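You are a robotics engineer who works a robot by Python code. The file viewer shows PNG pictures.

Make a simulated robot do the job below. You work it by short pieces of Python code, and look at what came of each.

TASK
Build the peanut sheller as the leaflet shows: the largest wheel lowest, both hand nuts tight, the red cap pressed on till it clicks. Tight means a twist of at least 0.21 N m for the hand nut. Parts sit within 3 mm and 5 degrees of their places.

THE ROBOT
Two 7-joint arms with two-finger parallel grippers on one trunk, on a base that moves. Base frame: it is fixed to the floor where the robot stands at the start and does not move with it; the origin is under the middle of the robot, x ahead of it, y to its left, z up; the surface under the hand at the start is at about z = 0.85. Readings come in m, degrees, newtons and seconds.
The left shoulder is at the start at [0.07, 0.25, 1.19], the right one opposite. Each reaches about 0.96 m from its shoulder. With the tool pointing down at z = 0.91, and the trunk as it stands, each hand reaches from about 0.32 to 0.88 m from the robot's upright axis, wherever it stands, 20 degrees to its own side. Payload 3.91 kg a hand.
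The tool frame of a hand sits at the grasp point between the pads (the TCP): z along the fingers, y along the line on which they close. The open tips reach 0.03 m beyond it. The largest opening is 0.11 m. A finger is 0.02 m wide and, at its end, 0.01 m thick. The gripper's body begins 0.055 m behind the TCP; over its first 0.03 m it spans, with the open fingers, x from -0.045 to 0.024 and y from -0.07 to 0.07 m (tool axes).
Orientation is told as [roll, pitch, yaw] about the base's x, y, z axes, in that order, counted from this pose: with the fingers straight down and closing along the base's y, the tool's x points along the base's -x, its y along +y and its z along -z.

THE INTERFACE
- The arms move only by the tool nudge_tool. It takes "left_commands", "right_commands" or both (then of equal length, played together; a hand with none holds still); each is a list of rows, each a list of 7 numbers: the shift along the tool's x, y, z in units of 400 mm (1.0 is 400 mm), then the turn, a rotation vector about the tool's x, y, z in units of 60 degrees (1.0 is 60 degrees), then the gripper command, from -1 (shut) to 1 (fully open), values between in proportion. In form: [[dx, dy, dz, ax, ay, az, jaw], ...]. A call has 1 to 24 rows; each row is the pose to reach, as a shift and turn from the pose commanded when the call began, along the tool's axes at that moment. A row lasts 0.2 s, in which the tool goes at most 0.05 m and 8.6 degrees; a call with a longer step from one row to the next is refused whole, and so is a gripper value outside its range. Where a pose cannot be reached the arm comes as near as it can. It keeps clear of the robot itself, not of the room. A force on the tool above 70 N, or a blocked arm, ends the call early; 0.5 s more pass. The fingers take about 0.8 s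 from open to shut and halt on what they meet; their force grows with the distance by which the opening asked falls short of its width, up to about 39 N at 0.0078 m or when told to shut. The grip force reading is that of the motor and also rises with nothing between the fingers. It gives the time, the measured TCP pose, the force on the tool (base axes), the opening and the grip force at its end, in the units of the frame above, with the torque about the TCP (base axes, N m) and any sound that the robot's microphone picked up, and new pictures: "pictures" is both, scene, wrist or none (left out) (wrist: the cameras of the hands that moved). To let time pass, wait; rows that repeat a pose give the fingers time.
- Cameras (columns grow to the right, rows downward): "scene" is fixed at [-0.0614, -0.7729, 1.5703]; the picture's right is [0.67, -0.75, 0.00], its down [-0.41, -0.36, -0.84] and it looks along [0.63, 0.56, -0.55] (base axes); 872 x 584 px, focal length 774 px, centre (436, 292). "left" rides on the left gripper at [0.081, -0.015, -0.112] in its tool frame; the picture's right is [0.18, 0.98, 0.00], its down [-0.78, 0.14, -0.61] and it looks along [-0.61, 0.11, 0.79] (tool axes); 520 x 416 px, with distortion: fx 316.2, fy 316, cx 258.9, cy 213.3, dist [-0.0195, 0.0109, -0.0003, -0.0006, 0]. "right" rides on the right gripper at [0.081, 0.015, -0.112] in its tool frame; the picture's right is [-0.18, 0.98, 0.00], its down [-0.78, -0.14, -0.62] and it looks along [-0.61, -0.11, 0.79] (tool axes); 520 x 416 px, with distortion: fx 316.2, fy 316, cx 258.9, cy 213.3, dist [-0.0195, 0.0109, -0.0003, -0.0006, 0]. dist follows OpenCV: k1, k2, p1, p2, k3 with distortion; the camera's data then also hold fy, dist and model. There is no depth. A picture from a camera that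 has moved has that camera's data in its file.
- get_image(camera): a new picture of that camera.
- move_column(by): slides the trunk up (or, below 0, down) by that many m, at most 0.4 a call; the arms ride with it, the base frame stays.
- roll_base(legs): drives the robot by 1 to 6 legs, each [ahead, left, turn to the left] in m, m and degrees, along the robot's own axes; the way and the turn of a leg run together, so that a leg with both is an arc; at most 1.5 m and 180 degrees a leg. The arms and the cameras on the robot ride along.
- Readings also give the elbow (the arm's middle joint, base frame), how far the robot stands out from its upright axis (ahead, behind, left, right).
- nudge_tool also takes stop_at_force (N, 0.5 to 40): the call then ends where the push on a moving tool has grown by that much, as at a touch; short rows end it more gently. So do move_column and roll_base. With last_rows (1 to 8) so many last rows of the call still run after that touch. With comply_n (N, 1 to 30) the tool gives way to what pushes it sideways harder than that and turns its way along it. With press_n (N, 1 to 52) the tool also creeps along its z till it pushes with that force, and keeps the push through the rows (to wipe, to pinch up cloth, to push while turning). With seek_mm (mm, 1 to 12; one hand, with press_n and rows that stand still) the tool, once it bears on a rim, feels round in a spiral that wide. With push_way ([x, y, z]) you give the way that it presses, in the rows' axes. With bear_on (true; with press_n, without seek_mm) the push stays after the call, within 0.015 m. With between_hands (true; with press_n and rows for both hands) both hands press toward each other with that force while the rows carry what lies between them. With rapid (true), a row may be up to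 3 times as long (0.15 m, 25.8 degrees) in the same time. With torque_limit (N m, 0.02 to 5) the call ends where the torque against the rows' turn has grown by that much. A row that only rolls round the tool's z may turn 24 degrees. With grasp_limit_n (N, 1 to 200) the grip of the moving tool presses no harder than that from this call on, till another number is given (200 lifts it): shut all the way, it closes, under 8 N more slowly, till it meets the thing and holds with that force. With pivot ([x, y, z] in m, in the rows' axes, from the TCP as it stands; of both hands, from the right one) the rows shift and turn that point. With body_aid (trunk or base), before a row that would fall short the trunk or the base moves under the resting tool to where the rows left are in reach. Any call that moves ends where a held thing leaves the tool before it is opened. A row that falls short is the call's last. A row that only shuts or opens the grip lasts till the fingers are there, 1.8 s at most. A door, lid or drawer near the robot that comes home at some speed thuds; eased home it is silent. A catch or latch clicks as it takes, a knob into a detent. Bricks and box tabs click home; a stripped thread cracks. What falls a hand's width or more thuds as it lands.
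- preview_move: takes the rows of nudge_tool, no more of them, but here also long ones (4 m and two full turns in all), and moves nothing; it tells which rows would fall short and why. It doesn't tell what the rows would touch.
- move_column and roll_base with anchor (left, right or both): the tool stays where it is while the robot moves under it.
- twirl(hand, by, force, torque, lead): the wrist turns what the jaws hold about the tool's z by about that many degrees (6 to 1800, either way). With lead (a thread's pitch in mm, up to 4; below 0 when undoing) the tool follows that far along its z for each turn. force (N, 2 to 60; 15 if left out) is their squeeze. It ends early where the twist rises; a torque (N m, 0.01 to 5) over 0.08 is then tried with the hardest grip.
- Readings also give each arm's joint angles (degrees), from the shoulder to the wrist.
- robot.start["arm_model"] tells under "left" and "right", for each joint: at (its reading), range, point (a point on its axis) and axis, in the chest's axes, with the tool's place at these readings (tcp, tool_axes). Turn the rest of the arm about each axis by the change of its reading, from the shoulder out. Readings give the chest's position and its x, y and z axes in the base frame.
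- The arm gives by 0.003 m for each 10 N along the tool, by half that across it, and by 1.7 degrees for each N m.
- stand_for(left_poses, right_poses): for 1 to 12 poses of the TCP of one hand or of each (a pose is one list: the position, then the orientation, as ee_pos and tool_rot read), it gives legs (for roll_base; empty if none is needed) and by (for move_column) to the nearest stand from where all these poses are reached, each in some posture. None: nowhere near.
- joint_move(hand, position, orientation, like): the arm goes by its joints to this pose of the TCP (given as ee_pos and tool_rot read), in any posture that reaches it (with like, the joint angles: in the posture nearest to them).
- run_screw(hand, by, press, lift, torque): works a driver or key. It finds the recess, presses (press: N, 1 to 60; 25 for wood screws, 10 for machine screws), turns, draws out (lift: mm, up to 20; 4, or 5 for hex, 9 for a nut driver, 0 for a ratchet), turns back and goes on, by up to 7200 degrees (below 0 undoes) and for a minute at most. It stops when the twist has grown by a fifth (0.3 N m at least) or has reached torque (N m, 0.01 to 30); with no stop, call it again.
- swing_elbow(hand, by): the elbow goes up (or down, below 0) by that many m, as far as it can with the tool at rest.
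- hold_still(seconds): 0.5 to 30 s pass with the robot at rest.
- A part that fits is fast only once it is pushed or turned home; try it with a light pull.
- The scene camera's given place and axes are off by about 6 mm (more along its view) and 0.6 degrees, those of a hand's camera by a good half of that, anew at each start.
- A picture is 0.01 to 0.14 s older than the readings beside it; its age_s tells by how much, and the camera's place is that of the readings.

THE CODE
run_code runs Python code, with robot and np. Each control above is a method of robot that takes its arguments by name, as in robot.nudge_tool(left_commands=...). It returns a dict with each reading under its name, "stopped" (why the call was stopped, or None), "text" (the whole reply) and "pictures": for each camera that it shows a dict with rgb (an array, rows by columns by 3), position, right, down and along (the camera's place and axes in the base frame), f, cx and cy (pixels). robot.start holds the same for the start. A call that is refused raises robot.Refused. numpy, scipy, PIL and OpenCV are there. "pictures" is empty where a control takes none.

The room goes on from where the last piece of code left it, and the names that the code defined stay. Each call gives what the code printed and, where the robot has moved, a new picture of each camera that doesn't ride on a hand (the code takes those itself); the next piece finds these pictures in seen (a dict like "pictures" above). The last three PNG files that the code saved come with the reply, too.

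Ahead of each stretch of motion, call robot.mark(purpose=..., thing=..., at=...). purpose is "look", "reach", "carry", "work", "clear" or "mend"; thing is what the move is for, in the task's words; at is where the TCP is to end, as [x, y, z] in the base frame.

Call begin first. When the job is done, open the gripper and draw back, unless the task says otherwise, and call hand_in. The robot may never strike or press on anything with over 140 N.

Request:
begin()

```text
The code runs in /workdir/runs/start0.
t: 0.0
left_ee_pos: [0.6217, 0.3334, 1.1053]
left_tool_rot: [0.1, 0.1, 0.0]
left_contact_force: [0.2, -0.3, 0.1]
left_wrist_torque: [0.0, 0.0, 0.03]
left_opening: 0.11
left_grasp_force: 0.0
left_joint angles: [78.1, 47.7, -55.8, 92.1, 81.9, -115.3, 40.2]
left_elbow: [0.3481, 0.5362, 1.1437]
right_ee_pos: [0.4953, -0.1955, 1.1363]
right_tool_rot: [0.0, 0.1, 0.0]
right_contact_force: [-0.3, 0.0, -0.1]
right_wrist_torque: [0.01, -0.03, 0.0]
right_opening: 0.1099
right_grasp_force: 0.0
right_joint angles: [84.2, 42.7, -60.1, 115.2, -82.6, 115.2, -107.0]
right_elbow: [0.3744, -0.5106, 1.1701]
trunk travel left (down, up): [-0.625, 0.315]
robot x, y, heading: [-0.0015, -0.001, -0.0]
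stands out: [0.68, 0.29, 0.621, 0.59]
chest position: [0.006, 0.0005, 1.1898]
chest axes: [[1.0, 0.0, -0.004], [0.0, 1.0, -0.0003], [0.004, 0.0003, 1.0]]
at 0 s; pictures: scene
```

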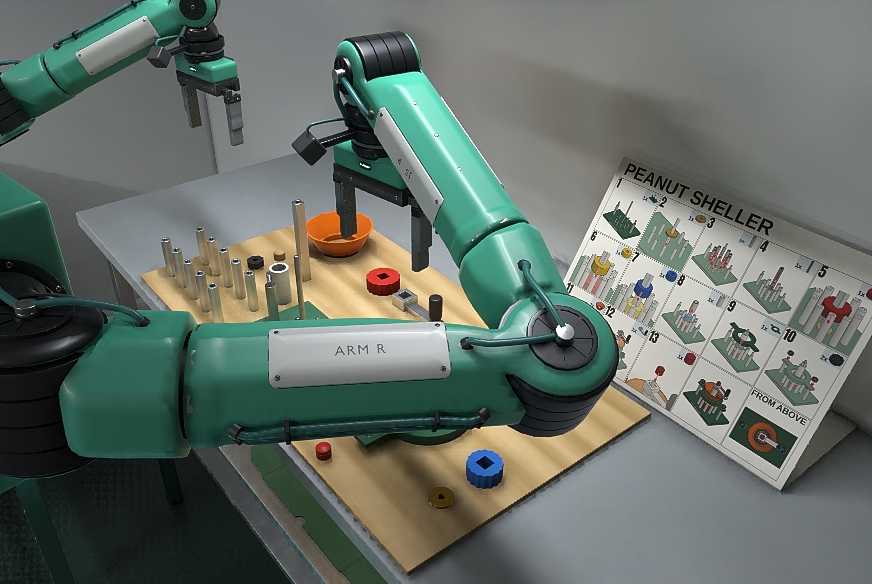

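```python
from PIL import Image
import cv2, json
print(robot.start.keys())
def save(p,name,scale=1,crop=None):
    im=Image.fromarray(np.asarray(p['rgb']).astype(np.uint8))
    if crop: im=im.crop(crop)
    if scale!=1: im=im.resize((int(im.width*scale),int(im.height*scale)),Image.LANCZOS)
    im.save(name)
P={}
for c in ['scene','left','right']:
    r=robot.get_image(camera=c)
    P[c]=r['pictures'][c]
    print({k:v for k,v in P[c].items() if k!='rgb'})
save(P['left'],'l.png',2);save(P['right'],'r.png',2);save(P['scene'],'s.png',3.5,(550,140,872,500))
print(robot.start['arm_model'])
print([m for m in dir(robot) if not m.startswith('_')])
```

```text
dict_keys(['stopped', 'text', 't', 'left_ee_pos', 'left_tool_rot', 'left_contact_force', 'left_wrist_torque', 'left_opening', 'left_grasp_force', 'left_joint angles', 'left_elbow', 'right_ee_pos', 'right_tool_rot', 'right_contact_force', 'right_wrist_torque', 'right_opening', 'right_grasp_force', 'right_joint angles', 'right_elbow', 'trunk travel left (down, up)', 'robot x, y, heading', 'stands out', 'chest position', 'chest axes', 'pictures', 'arm_model'])
{'position': array([-0.0614, -0.7729,  1.5703]), 'right': array([ 0.6653, -0.7466,  0.    ]), 'down': array([-0.407 , -0.3627, -0.8383]), 'along': array([ 0.6259,  0.5577, -0.5452]), 'f': 774.4, 'cx': 436.0, 'cy': 292.0, 'age_s': 0.039}
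{'position': array([0.5412, 0.3186, 1.2192]), 'right': array([-1.772e-01,  9.842e-01,  5.000e-04]), 'down': array([0.7757, 0.1394, 0.6155]), 'along': array([ 0.6057,  0.1095, -0.7881]), 'f': 316.2, 'cx': 258.9, 'cy': 213.3, 'fy': 316.0, 'dist': array([-0.0195,  0.0109, -0.0003, -0.0006,  0.    ]), 'model': 'radial', 'age_s': 0.033}
{'position': array([ 0.4158, -0.1808,  1.2497]), 'right': array([0.1791, 0.9838, 0.0012]), 'down': array([ 0.7769, -0.1421,  0.6134]), 'along': array([ 0.6037, -0.1089, -0.7897]), 'f': 316.2, 'cx': 258.9, 'cy': 213.3, 'fy': 316.0, 'dist': array([-0.0195,  0.0109, -0.0003, -0.0006,  0.    ]), 'model': 'radial', 'age_s': 0.015}
{'left': {'at': [78.07, 47.65, -55.78, 92.14, 81.94, -115.28, 40.18], 'range': [[-66.0, 170.0], [-23.0, 147.0], [-147.0, 147.0], [2.0, 144.0], [-164.0, 164.0], [-115.0, 115.0], [-172.0, 172.0]], 'point': [[0.0652, 0.174, 0.0007], [0.0652, 0.2496, 0.0007], [0.1443, 0.3383, -0.0157], [0.3433, 0.5341, -0.0453], [0.4384, 0.4793, 0.0033], [0.6113, 0.3323, 0.1118], [0.6117, 0.3324, 0.0568]], 'axis': [[0.0, -1.0, -0.0003], [0.2028, -0.0003, 0.9792], [-0.6596, -0.7391, 0.1364], [0.2393, -0.3785, -0.8941], [-0.6874, 0.5844, -0.4313], [-0.6454, -0.7638, -0.0062], [-0.0076, -0.0017, 1.0]], 'slides': [False, False, False, False, False, False, False], 'tcp': [0.6128, 0.3326, -0.0782], 'tool_axes': [[-1.0, 0.0004, -0.0076], [0.0004, 1.0, 0.0017], [0.0076, 0.0017, -1.0]]}, 'right': {'at': [84.15, 42.71, -60.07, 115.2, -82.64, 115.21, -107.0], 'range': [[-66.0, 170.0], [-23.0, 147.0], [-147.0, 147.0], [2.0, 144.0], [-164.0, 164.0], [-115.0, 115.0], [-172.0, 172.0]], 'point': [[0.0652, -0.1748, 0.0005], [0.0652, -0.2504, 0.0005], [0.1529, -0.3318, -0.0081], [0.3704, -0.5089, -0.0195], [0.4201, -0.4134, 0.0336], [0.486, -0.1958, 0.1413], [0.4864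, -0.1958, 0.0863]], 'axis': [[0.0, -1.0, -0.0003], [-0.0978, 0.0003, -0.9952], [0.7313, -0.6782, -0.0721], [-0.252, -0.3669, 0.8955], [0.2621, 0.8648, 0.4282], [-0.9561, 0.2928, -0.0061], [0.0065, 0.0005, -1.0]], 'slides': [False, False, False, False, False, False, False], 'tcp': [0.4873, -0.1957, -0.0487], 'tool_axes': [[-1.0, 0.0004, -0.0065], [0.0004, 1.0, 0.0005], [0.0065, 0.0005, -1.0]]}}
['Refused', 'start']
at 0 s; pictures: l.png, r.png, s.png
```

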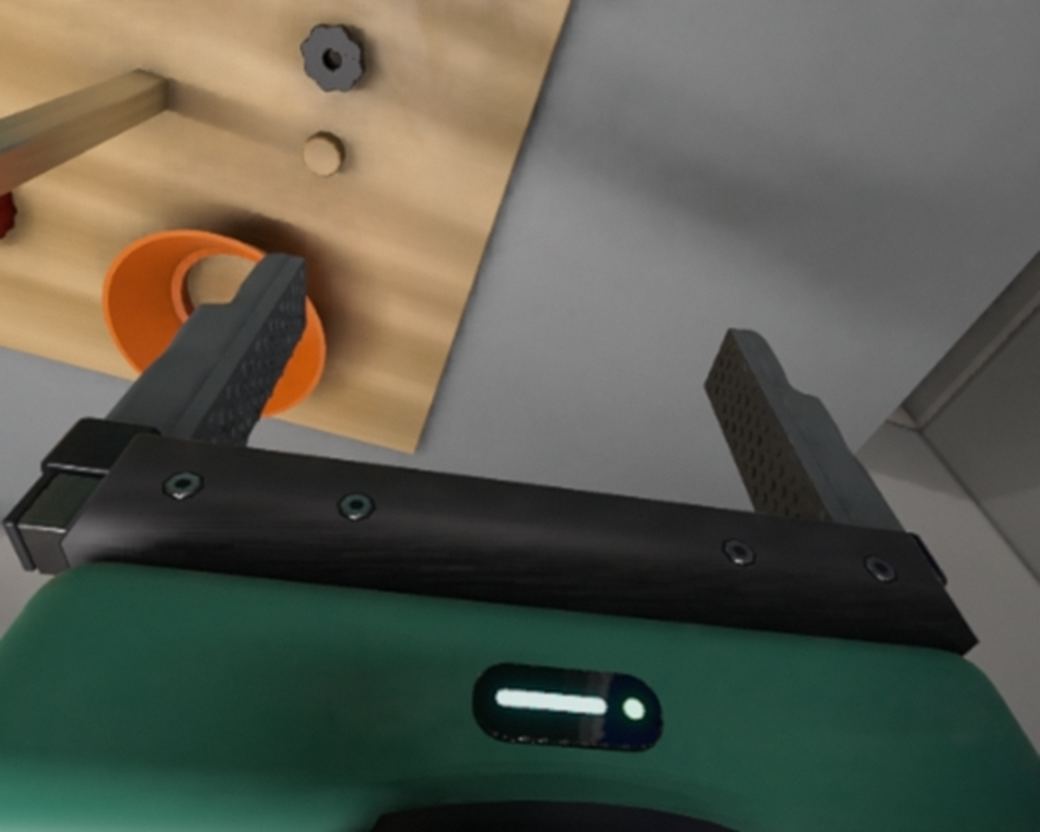

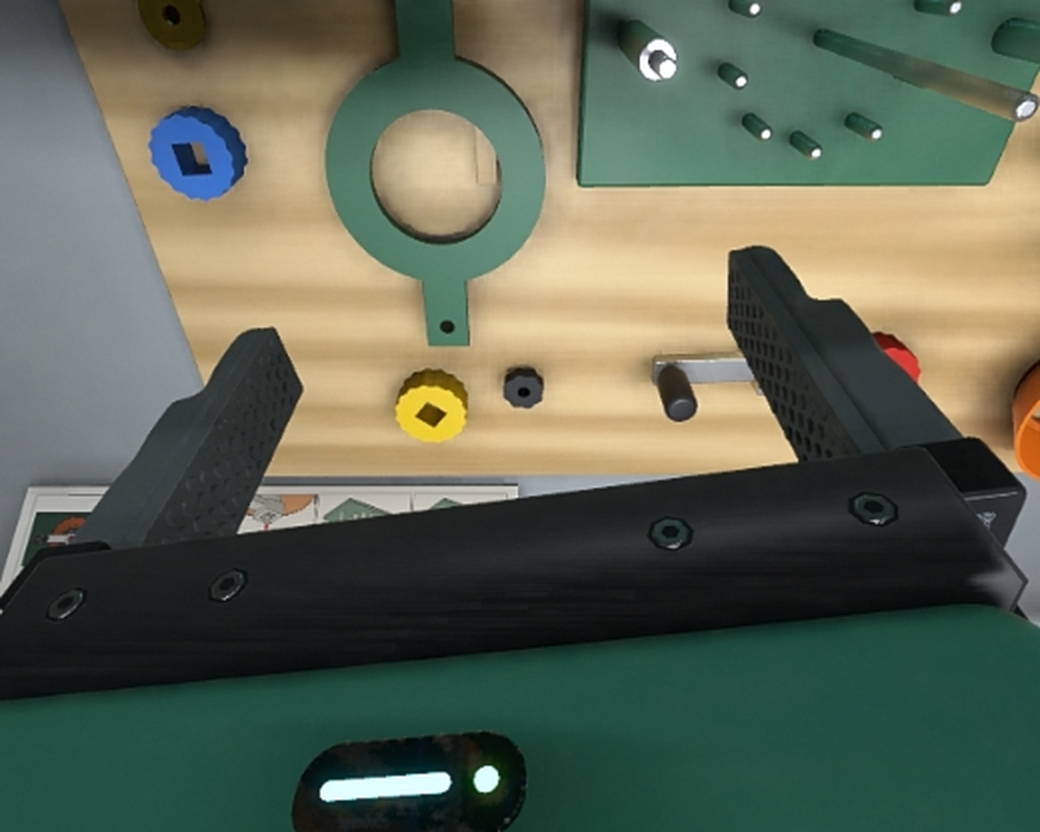

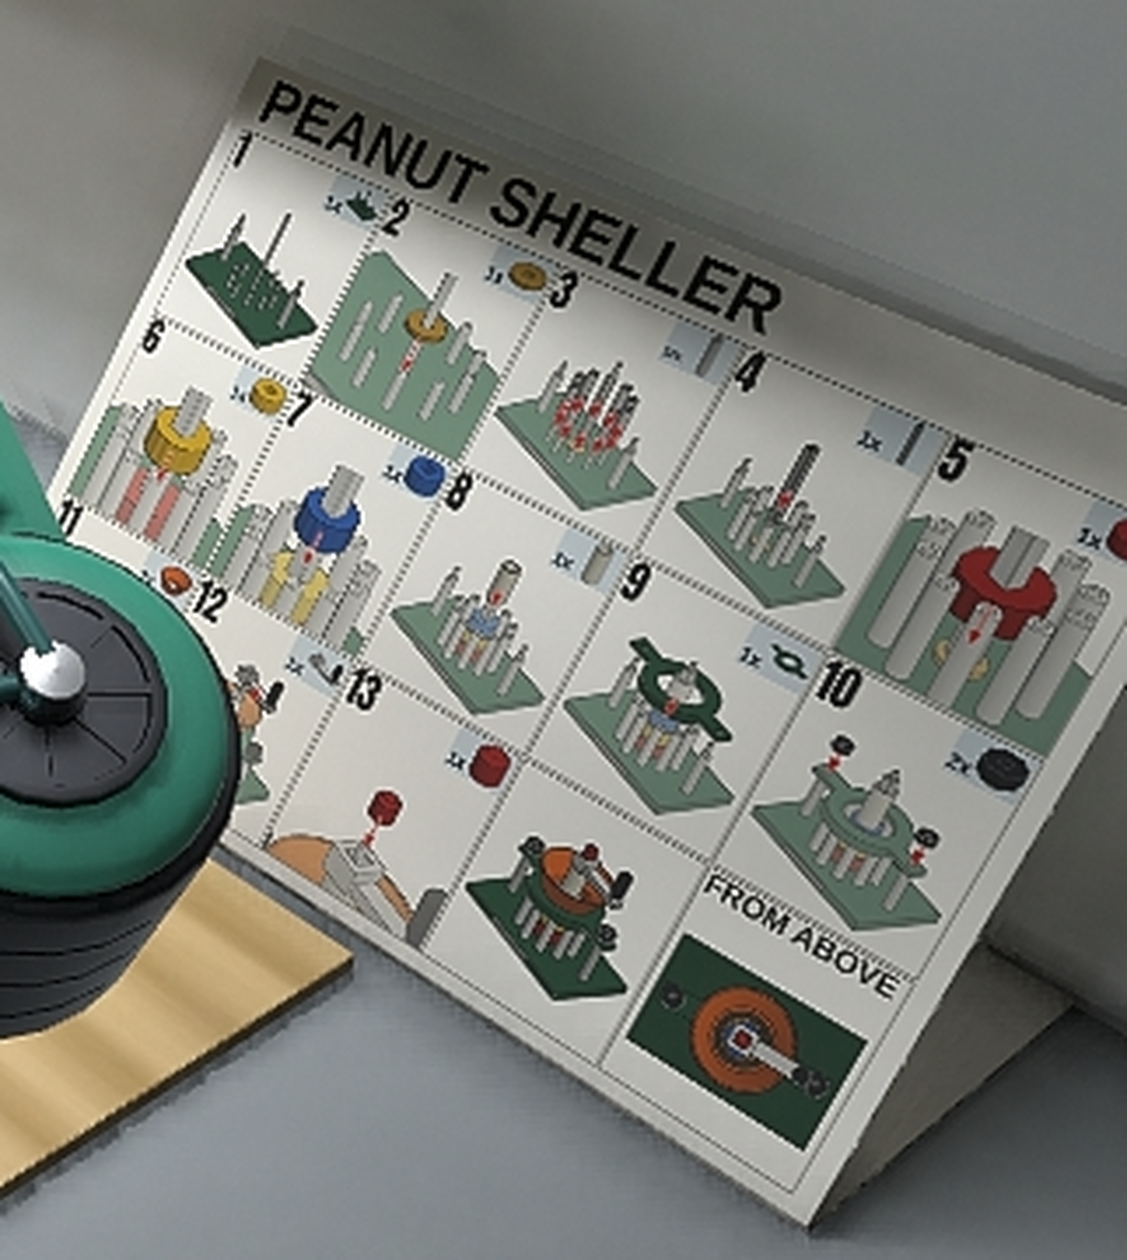

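```python
def avg(cam,n=8):
    ps=[robot.get_image(camera=cam)['pictures'][cam] for _ in range(n)]
    p=dict(ps[0]); p['rgb']=np.mean([q['rgb'].astype(float) for q in ps],0)
    return p
S0=avg('scene',12)
save(S0,'s1.png',5,(120,180,400,340))
# rectify the leaflet
src=np.float32([[624,157],[896,258],[782,491],[530,350]])
M=cv2.getPerspectiveTransform(src,np.float32([[0,0],[1400,0],[1400,1100],[0,1100]]))
w=cv2.warpPerspective(S0['rgb'].astype(np.float32),M,(1400,1100),flags=cv2.INTER_CUBIC)
Image.fromarray(np.clip(w,0,255).astype(np.uint8)).save('leaf.png')
save(S0,'s2.png',4,(280,250,560,560))
```

```text
at 0 s; pictures: s1.png, leaf.png, s2.png
```

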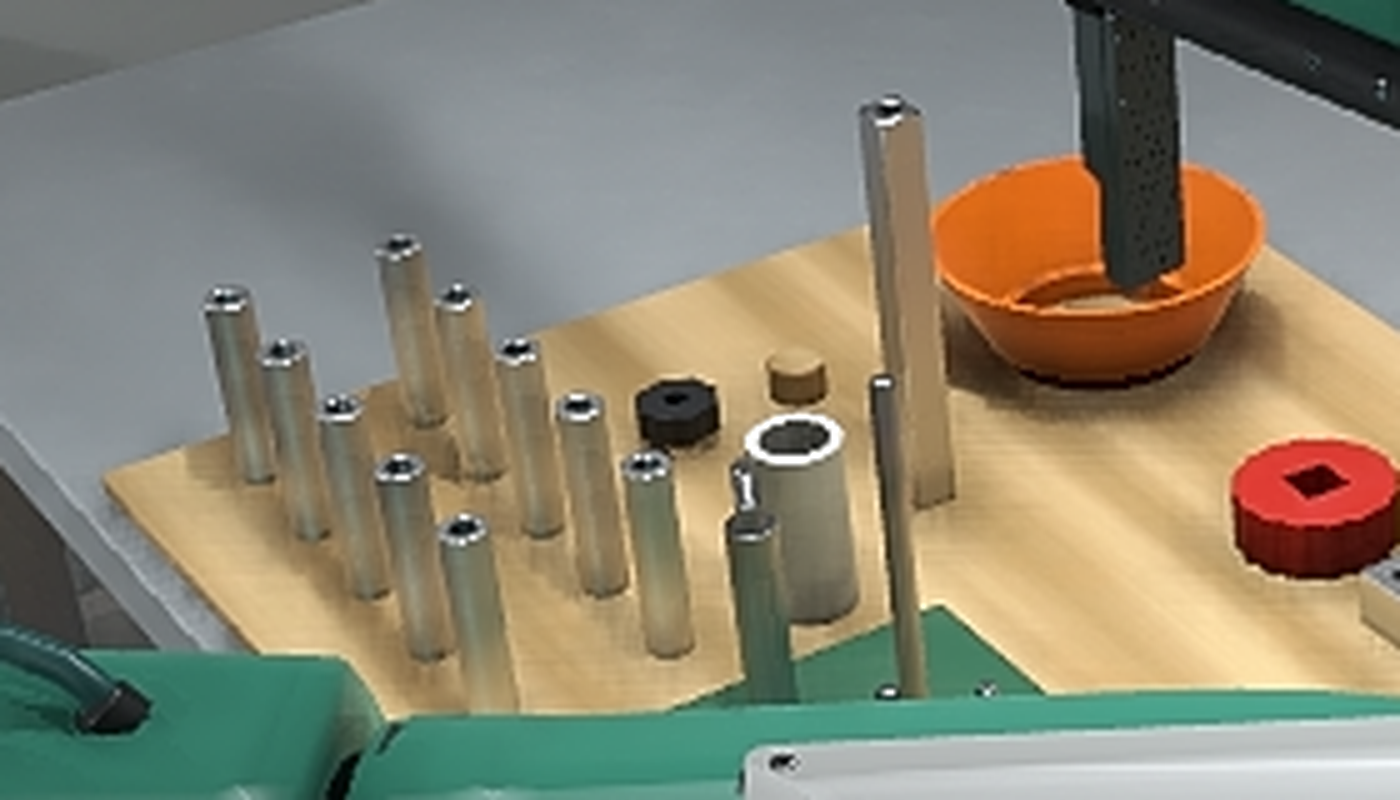

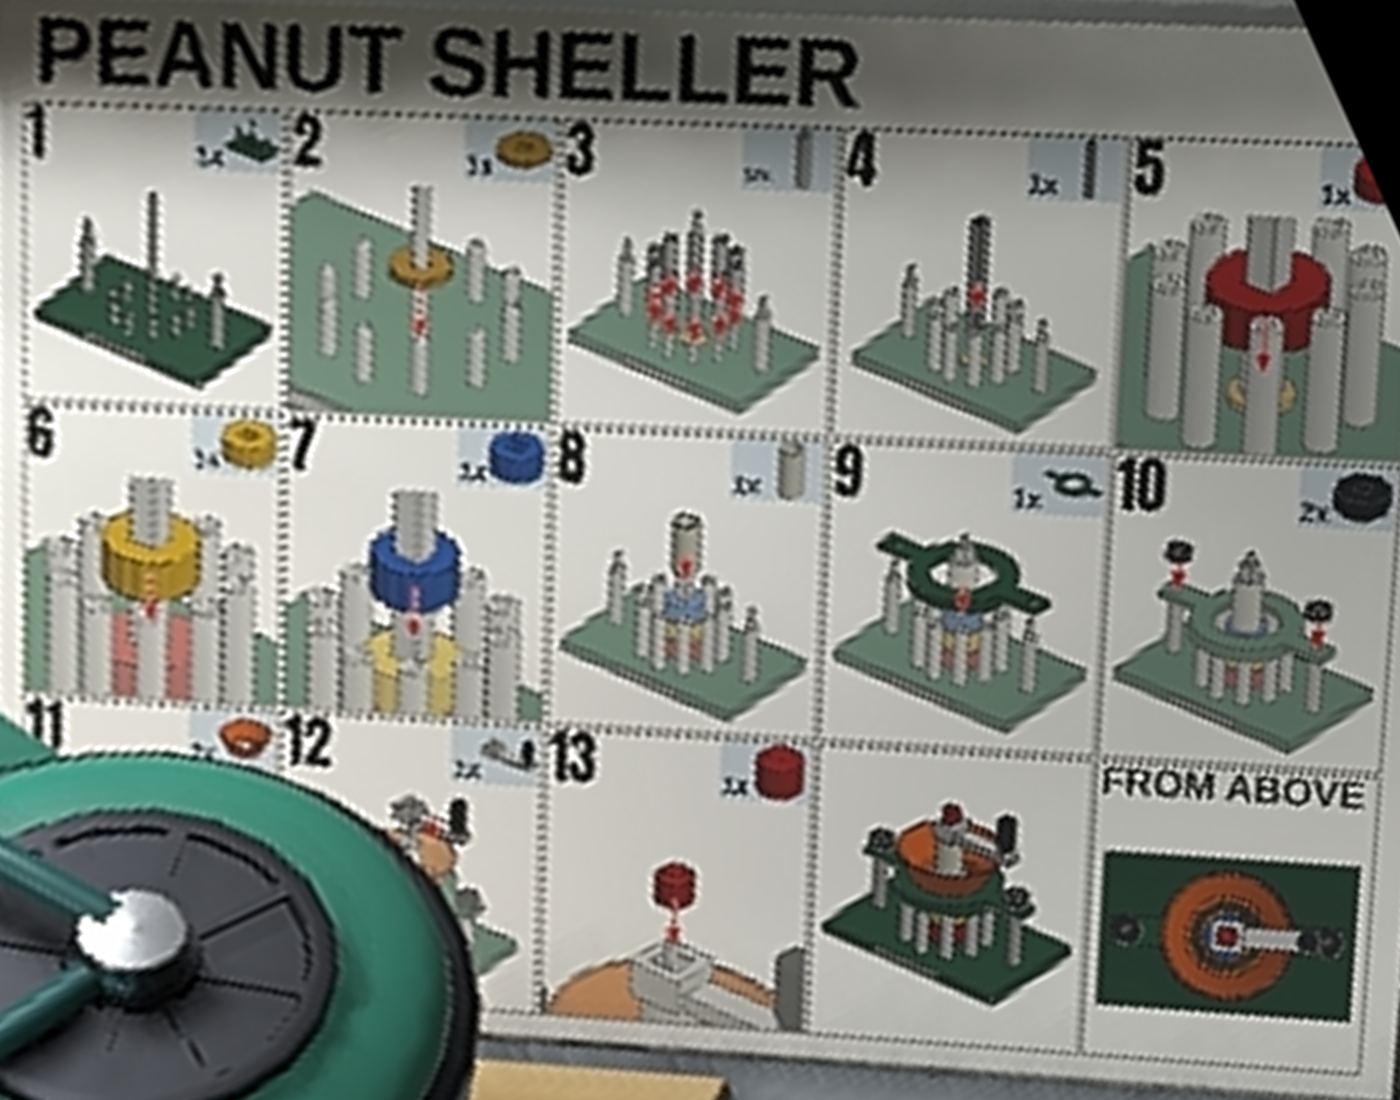

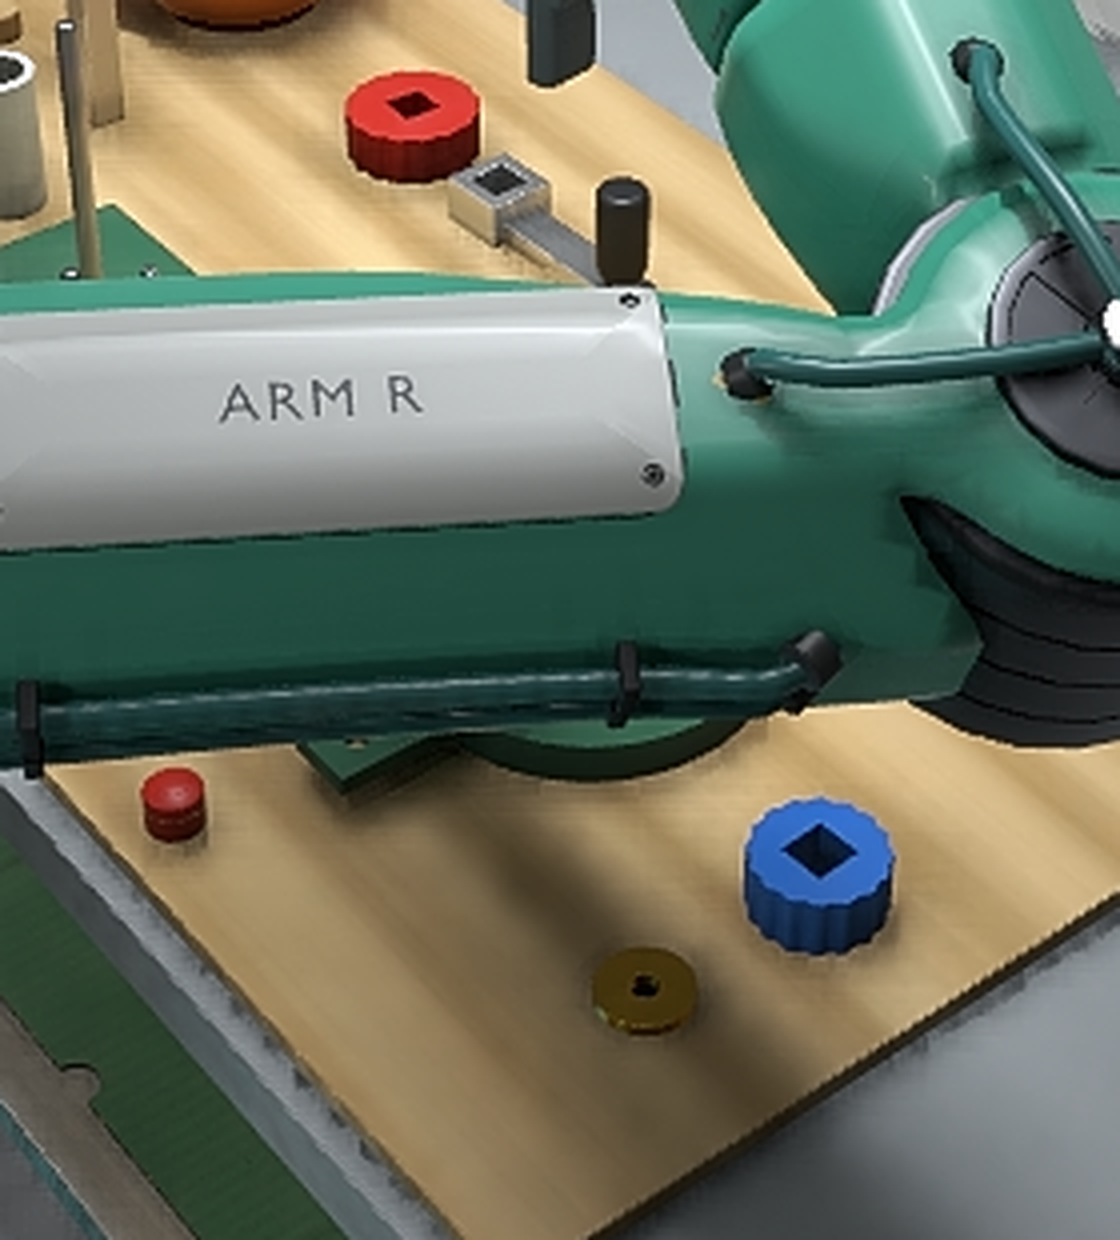

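```python
from scipy.spatial.transform import Rotation as Rot
from scipy.optimize import least_squares
from PIL import ImageDraw
np.set_printoptions(precision=4,suppress=True,linewidth=160)
R0=np.diag([-1.,1,-1])
def Rof(rpy): return Rot.from_euler('xyz',rpy,degrees=True).as_matrix()@R0
def rpyof(R): return Rot.from_matrix(R@R0).as_euler('xyz',degrees=True)
def camR(p):
    A=np.array([p['right'],p['down'],p['along']]).T
    u,s,vt=np.linalg.svd(A); return u@vt
def Kof(p): return np.array([[p['f'],0,p['cx']],[0,p.get('fy',p['f']),p['cy']],[0,0,1.]])
def proj(p,X):
    X=np.atleast_2d(np.asarray(X,float)); c=(X-p['position'])@camR(p)
    x=c[:,0]/c[:,2]; y=c[:,1]/c[:,2]
    if 'dist' in p:
        k1,k2,p1,p2,k3=p['dist']; r2=x*x+y*y; f=1+k1*r2+k2*r2**2+k3*r2**3
        x,y=x*f+2*p1*x*y+p2*(r2+2*x*x), y*f+p1*(r2+2*y*y)+2*p2*x*y
    return np.stack([p['f']*x+p['cx'],p.get('fy',p['f'])*y+p['cy']],1)
def ray(p,uv):
    uv=np.atleast_2d(np.asarray(uv,float))
    n=cv2.undistortPoints(uv.reshape(-1,1,2),Kof(p),np.asarray(p.get('dist',np.zeros(5)),float)).reshape(-1,2)
    d=np.c_[n,np.ones(len(n))]@camR(p).T
    return d/np.linalg.norm(d,axis=1,keepdims=True)
def onz(p,uv,z):
    d=ray(p,uv); t=(z-p['position'][2])/d[:,2]; return np.squeeze(p['position']+d*t[:,None])
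def tri(obs):
    A=np.zeros((3,3));b=np.zeros(3)
    for p,uv in obs:
        d=ray(p,uv)[0]; M=np.eye(3)-np.outer(d,d); A+=M; b+=M@p['position']
    X=np.linalg.solve(A,b); return X,[np.round(proj(p,X)[0]-uv,1) for p,uv in obs]
def topview(p,z,xr,yr,res,name=None,grid=0.05):
    xs=np.arange(xr[1],xr[0],-res); ys=np.arange(yr[1],yr[0],-res)
    X,Y=np.meshgrid(xs,ys,indexing='ij')
    uv=proj(p,np.c_[X.ravel(),Y.ravel(),np.full(X.size,z)]).astype(np.float32)
    w=cv2.remap(p['rgb'].astype(np.float32),uv[:,0].reshape(X.shape),uv[:,1].reshape(X.shape),cv2.INTER_CUBIC)
    im=Image.fromarray(np.clip(w,0,255).astype(np.uint8))
    if grid:
        d=ImageDraw.Draw(im)
        for x in np.arange(np.ceil(xr[0]/grid)*grid,xr[1],grid):
            r=(xr[1]-x)/res; d.text((2,r),'%.3f'%x,fill=(255,255,0))
            for y in np.arange(np.ceil(yr[0]/grid)*grid,yr[1],grid):
                c=(yr[1]-y)/res; d.line([(c-4,r),(c+4,r)],fill=(0,255,255)); d.line([(c,r-4),(c,r+4)],fill=(0,255,255))
        for y in np.arange(np.ceil(yr[0]/grid)*grid,yr[1],grid):
            d.text(((yr[1]-y)/res,2),'%.3f'%y,fill=(255,255,0))
    if name: im.save(name)
    return im
L0=avg('left',8); Rr0=avg('right',8)
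print(tri([(S0,(485,462)),(Rr0,(96,79))]))
print(tri([(S0,(441,496.5)),(Rr0,(85.5,7.5))]))
print(tri([(S0,(255.3,259.8)),(L0,(165.5,29.5))]))
print(tri([(S0,(296.4,256.4)),(Rr0,(512,53))]))
print(tri([(S0,(435.7,297.4)),(Rr0,(340,204))]))
print(tri([(S0,(308,301)),(Rr0,(494,92))]))
topview(S0,0.85,(0.2,0.8),(-0.5,0.4),0.0007,'t1.png')
topview(Rr0,0.85,(0.2,0.8),(-0.5,0.4),0.0007,'t2.png')
topview(L0,0.85,(0.2,0.8),(-0.5,0.4),0.0007,'t3.png')
```

```text
(array([ 0.4773, -0.3713,  0.8908]), [array([-0.4,  0.2]), array([-0.1,  0.5])])
(array([ 0.4142, -0.3572,  0.873 ]), [array([ 0.1, -0. ]), array([ 0. , -0.2])])
(array([0.6012, 0.2405, 0.8779]), [array([ 0.5, -0.2]), array([ 0.5, -0.9])])
(array([ 0.4801, -0.0414,  1.0475]), [array([0.1, 0. ]), array([ 0.2, -0.2])])
(array([ 0.6692, -0.1211,  0.9236]), [array([-0.1,  0.1]), array([-0. ,  0.2])])
(array([0.5712, 0.0636, 0.8841]), [array([0.4, 0. ]), array([ 0.6, -0.5])])
at 0 s; pictures: t1.png, t2.png, t3.png
```

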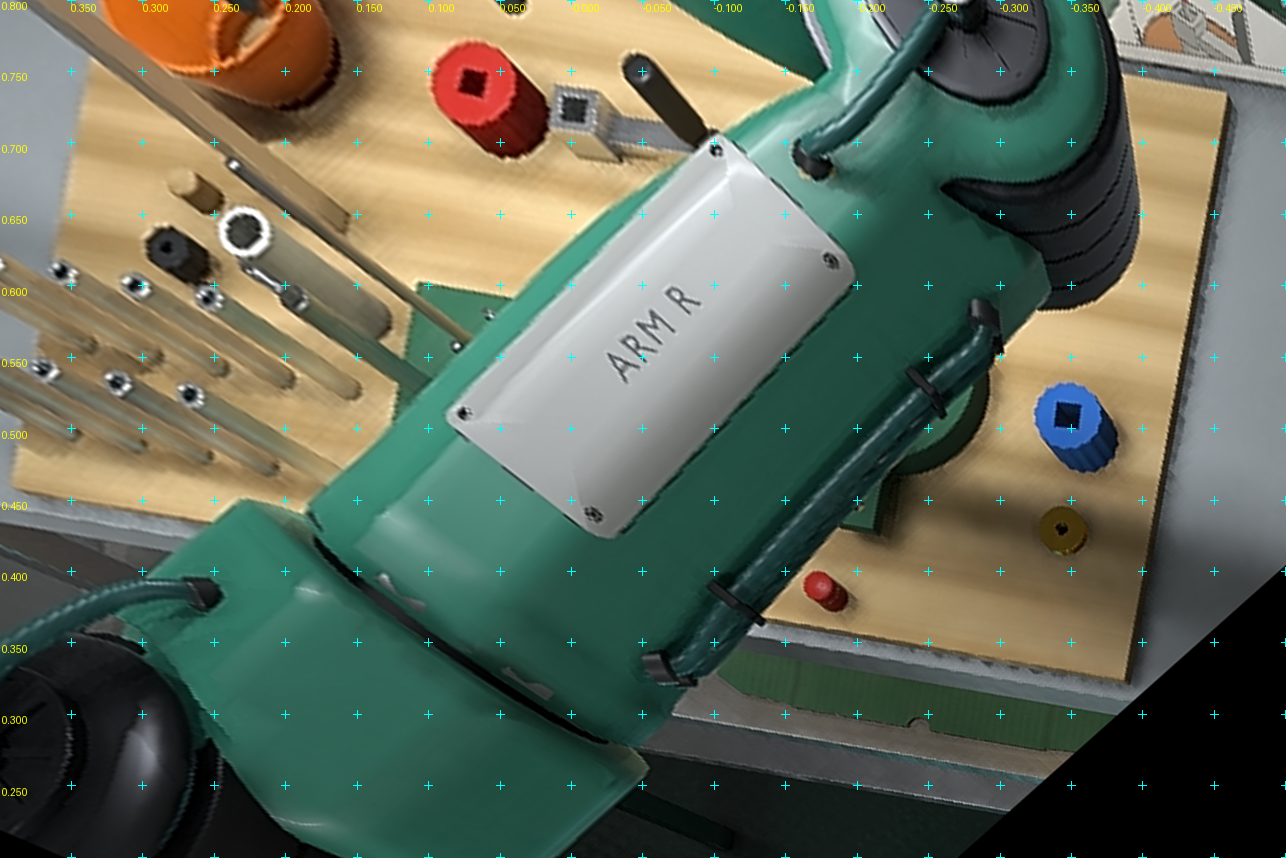

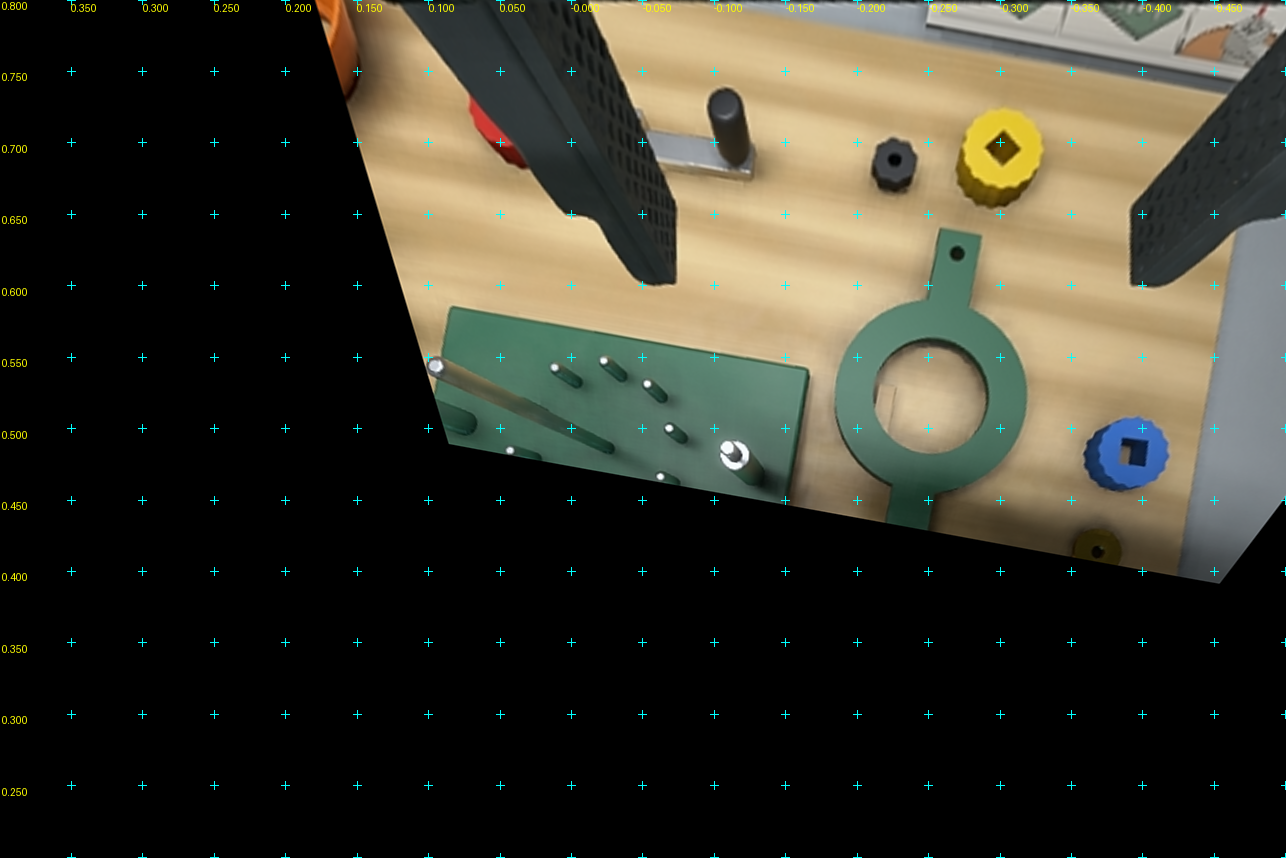

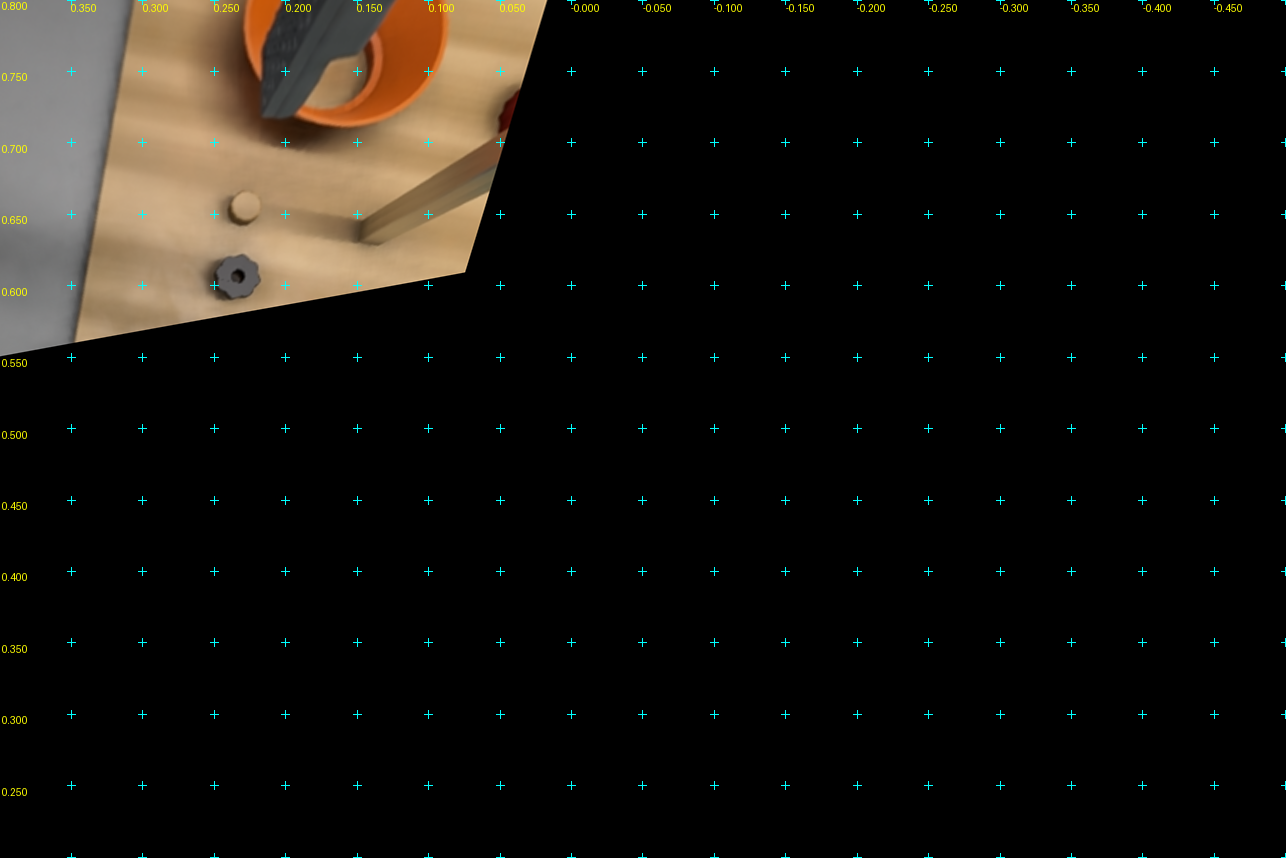

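```python
def zoom(p,box,s,name=None,pts=None,tick=10,gain=1.0,gamma=1.0):
    x0,y0,x1,y1=[int(v) for v in box]
    W=int((x1-x0)*s);H=int((y1-y0)*s)
    M=np.float32([[1/s,0,x0],[0,1/s,y0]])
    w=cv2.warpAffine(p['rgb'].astype(np.float32),M,(W,H),flags=cv2.INTER_CUBIC|cv2.WARP_INVERSE_MAP)
    w=255*np.clip(w*gain/255,0,1)**gamma
    im=Image.fromarray(w.astype(np.uint8)); d=ImageDraw.Draw(im)
    for x in range((x0//tick+1)*tick,x1,tick):
        d.line([((x-x0)*s,0),((x-x0)*s,6)],fill=(255,255,0)); d.text(((x-x0)*s-8,8),str(x),fill=(255,255,0))
    for y in range((y0//tick+1)*tick,y1,tick):
        d.line([(0,(y-y0)*s),(6,(y-y0)*s)],fill=(255,255,0)); d.text((8,(y-y0)*s-5),str(y),fill=(255,255,0))
    if pts is not None:
        for u,v in np.atleast_2d(pts):
            a,b=(u-x0)*s,(v-y0)*s; d.ellipse([a-1.5,b-1.5,a+1.5,b+1.5],fill=(255,0,255))
    if name: im.save(name)
    return im
st=robot.start
def tool2w(st,h,X): return np.asarray(st[h+'_ee_pos'])+np.atleast_2d(X)@Rof(st[h+'_tool_rot']).T
F=[[sx*0.01,sy*0.055,z] for sx in(-1,1) for sy in(-1,1) for z in (0.03,0.02,0.01,0,-0.01,-0.02)]
zoom(Rr0,(40,100,480,290),3.2,'a.png',proj(Rr0,tool2w(st,'right',F)),tick=20,gamma=0.6)
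zoom(L0,(40,100,480,290),3.2,'b.png',proj(L0,tool2w(st,'left',F)),tick=20,gamma=0.6)
zoom(Rr0,(280,0,520,110),6,'c.png')
print(st['right_ee_pos'],st['right_tool_rot'])
for h,p in (('right',Rr0),('left',L0)):
    R=Rof(st[h+'_tool_rot']); print(R.T@(p['position']-st[h+'_ee_pos'])); print((R.T@camR(p)).T)
```

```text
[0.4953, -0.1955, 1.1363] [0.0, 0.1, 0.0]
[ 0.0797  0.0147 -0.1133]
[[-0.1791  0.9838 -0.0015]
 [-0.7758 -0.1421 -0.6148]
 [-0.6051 -0.1089  0.7887]]
[ 0.0807 -0.0146 -0.1138]
[[ 0.1772  0.9842  0.0015]
 [-0.7746  0.1405 -0.6166]
 [-0.6071  0.1081  0.7873]]
at 0 s; pictures: a.png, b.png, c.png
```

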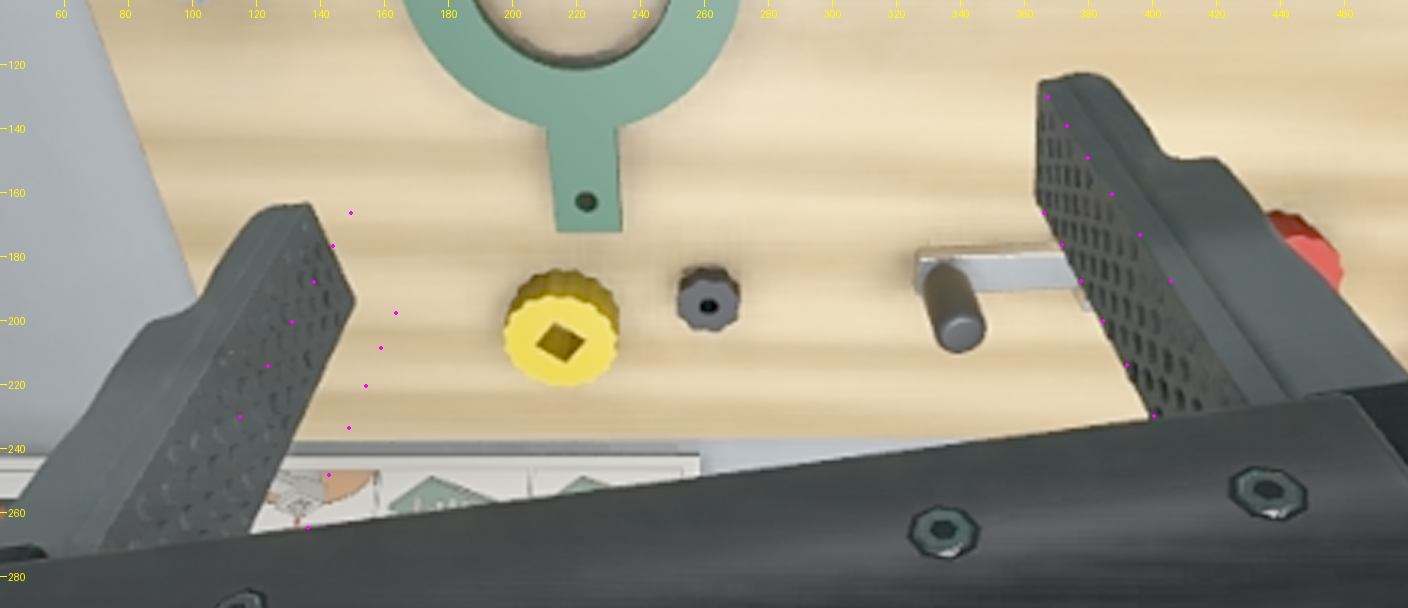

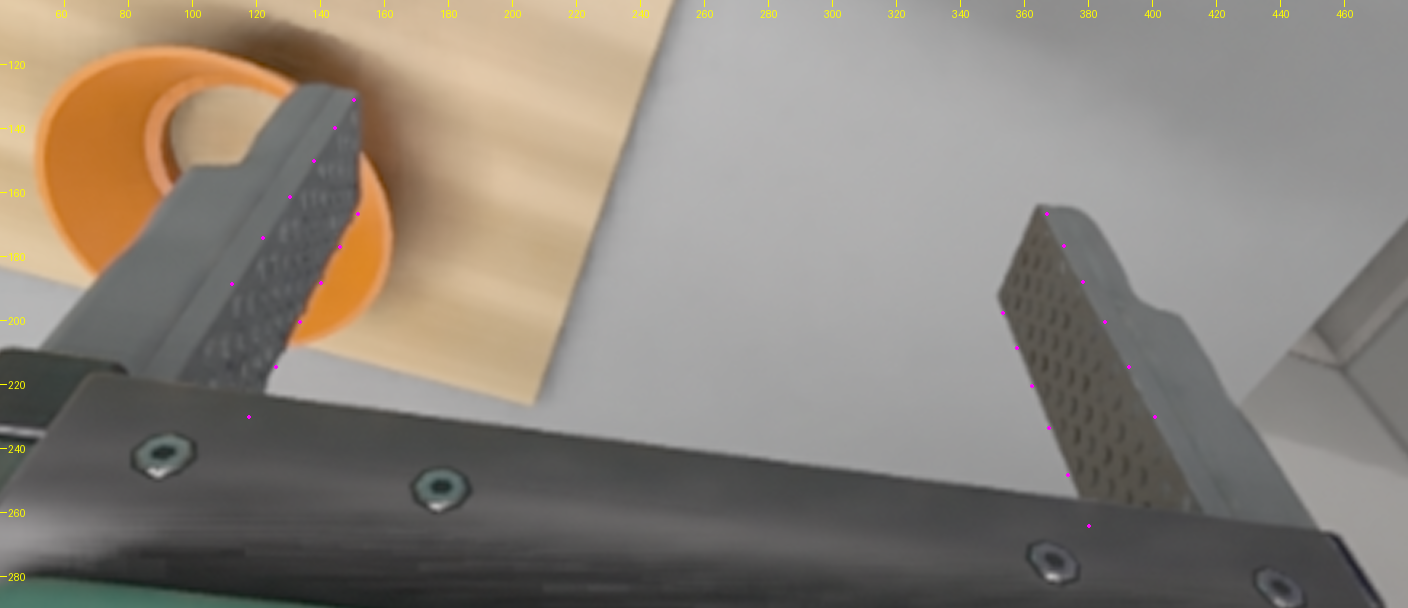

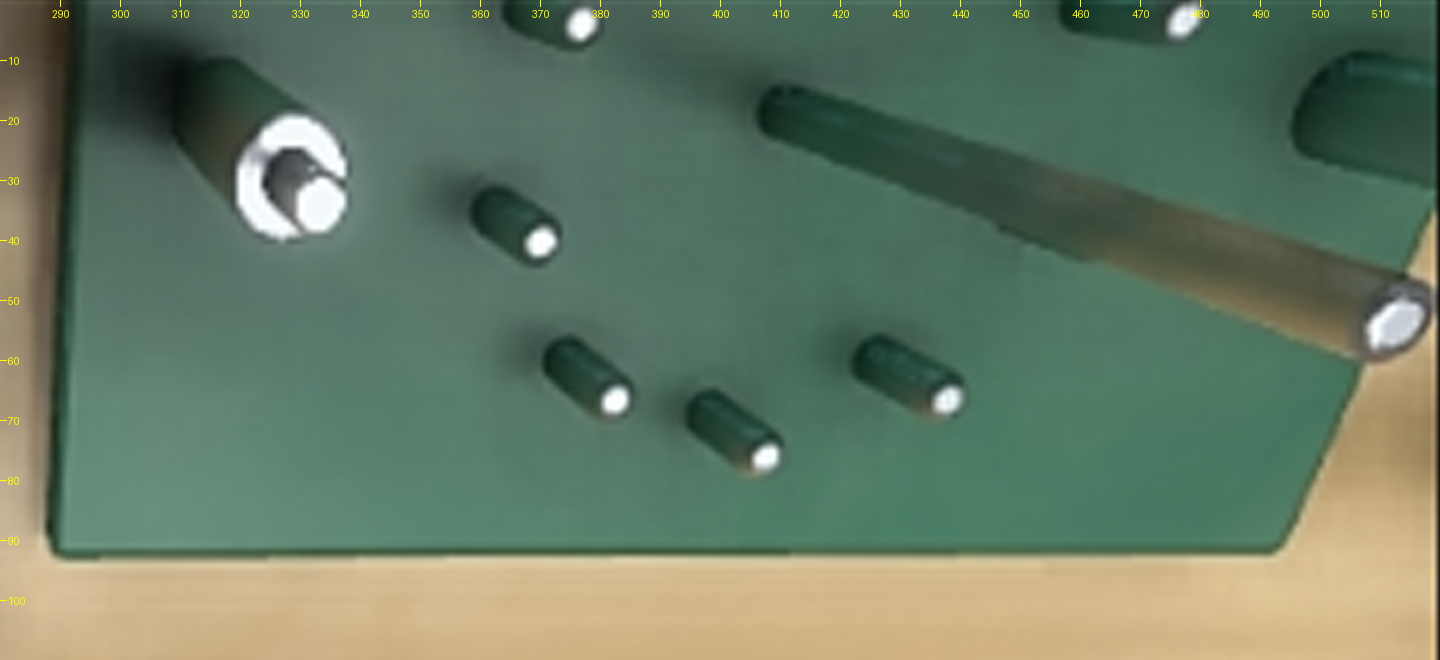

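```python
for i in range(2):
    r=robot.get_image(camera='right'); print(r.keys()); print(r['text']); print({k:v for k,v in r['pictures']['right'].items() if k!='rgb'})
print(robot.start['pictures'].keys())
print(robot.start['text'])
r=robot.preview_move(right_commands=[[0.2,-0.4,0.5,0,0,0,0]]); print(r)
```

```text
dict_keys(['stopped', 'text', 'taken', 'pictures'])
taken
{'position': array([ 0.4158, -0.1808,  1.2497]), 'right': array([0.1791, 0.9838, 0.0012]), 'down': array([ 0.7769, -0.1421,  0.6134]), 'along': array([ 0.6037, -0.1089, -0.7897]), 'f': 316.2, 'cx': 258.9, 'cy': 213.3, 'fy': 316.0, 'dist': array([-0.0195,  0.0109, -0.0003, -0.0006,  0.    ]), 'model': 'radial', 'age_s': 0.015}
dict_keys(['stopped', 'text', 'taken', 'pictures'])
taken
{'position': array([ 0.4158, -0.1808,  1.2497]), 'right': array([0.1791, 0.9838, 0.0012]), 'down': array([ 0.7769, -0.1421,  0.6134]), 'along': array([ 0.6037, -0.1089, -0.7897]), 'f': 316.2, 'cx': 258.9, 'cy': 213.3, 'fy': 316.0, 'dist': array([-0.0195,  0.0109, -0.0003, -0.0006,  0.    ]), 'model': 'radial', 'age_s': 0.015}
dict_keys(['scene', 'right', 'left'])
t: 0.0
left_ee_pos: [0.6217, 0.3334, 1.1053]
left_tool_rot: [0.1, 0.1, 0.0]
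left_contact_force: [0.2, -0.3, 0.1]
left_wrist_torque: [0.0, 0.0, 0.03]
left_opening: 0.11
left_grasp_force: 0.0
left_joint angles: [78.1, 47.7, -55.8, 92.1, 81.9, -115.3, 40.2]
left_elbow: [0.3481, 0.5362, 1.1437]
right_ee_pos: [0.4953, -0.1955, 1.1363]
right_tool_rot: [0.0, 0.1, 0.0]
right_contact_force: [-0.3, 0.0, -0.1]
right_wrist_torque: [0.01, -0.03, 0.0]
right_opening: 0.1099
right_grasp_force: 0.0
right_joint angles: [84.2, 42.7, -60.1, 115.2, -82.6, 115.2, -107.0]
right_elbow: [0.3744, -0.5106, 1.1701]
trunk travel left (down, up): [-0.625, 0.315]
robot x, y, heading: [-0.0015, -0.001, -0.0]
stands out: [0.68, 0.29, 0.621, 0.59]
chest position: [0.006, 0.0005, 1.1898]
chest axes: [[1.0, 0.0, -0.004], [0.0, 1.0, -0.0003], [0.004, 0.0003, 1.0]]
{'stopped': None, 'text': 'every row is in reach', 'every row is in reach': '', 'pictures': {}}
at 0 s; pictures: scene
```

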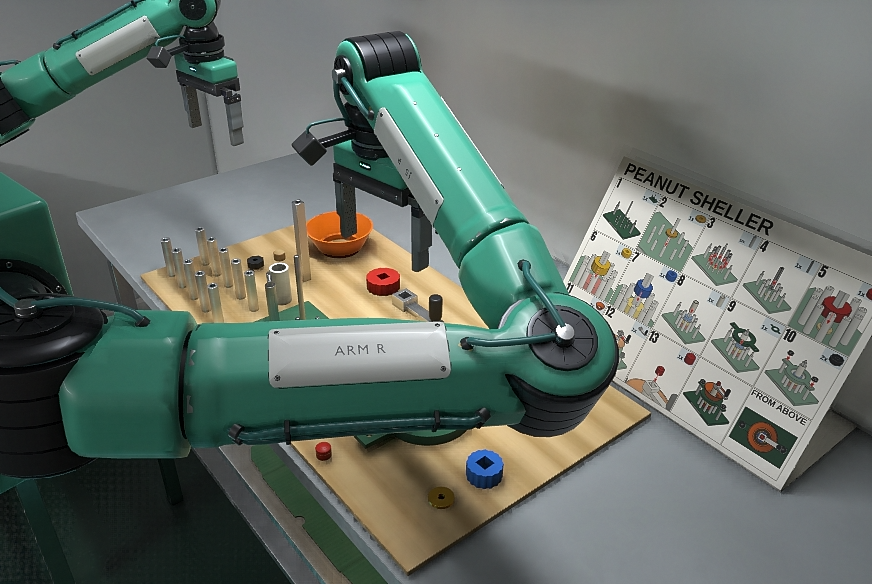

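```python
G=[[x,y,z] for x in(-0.045,0.024) for y in(-0.07,0.07) for z in(-0.055,-0.085)]+[[0.081,0.015,-0.112],[0,0,0]]+F
zoom(S0,(280,20,480,290),4.5,'a.png',proj(S0,tool2w(st,'right',G)),gamma=0.7)
zoom(S0,(120,0,270,160),6,'b.png',proj(S0,tool2w(st,'left',G)),gamma=0.7)
zoom(S0,(410,440,520,520),12,'c.png',gamma=0.7)
```

```text
at 0 s; pictures: a.png, b.png, c.png
```

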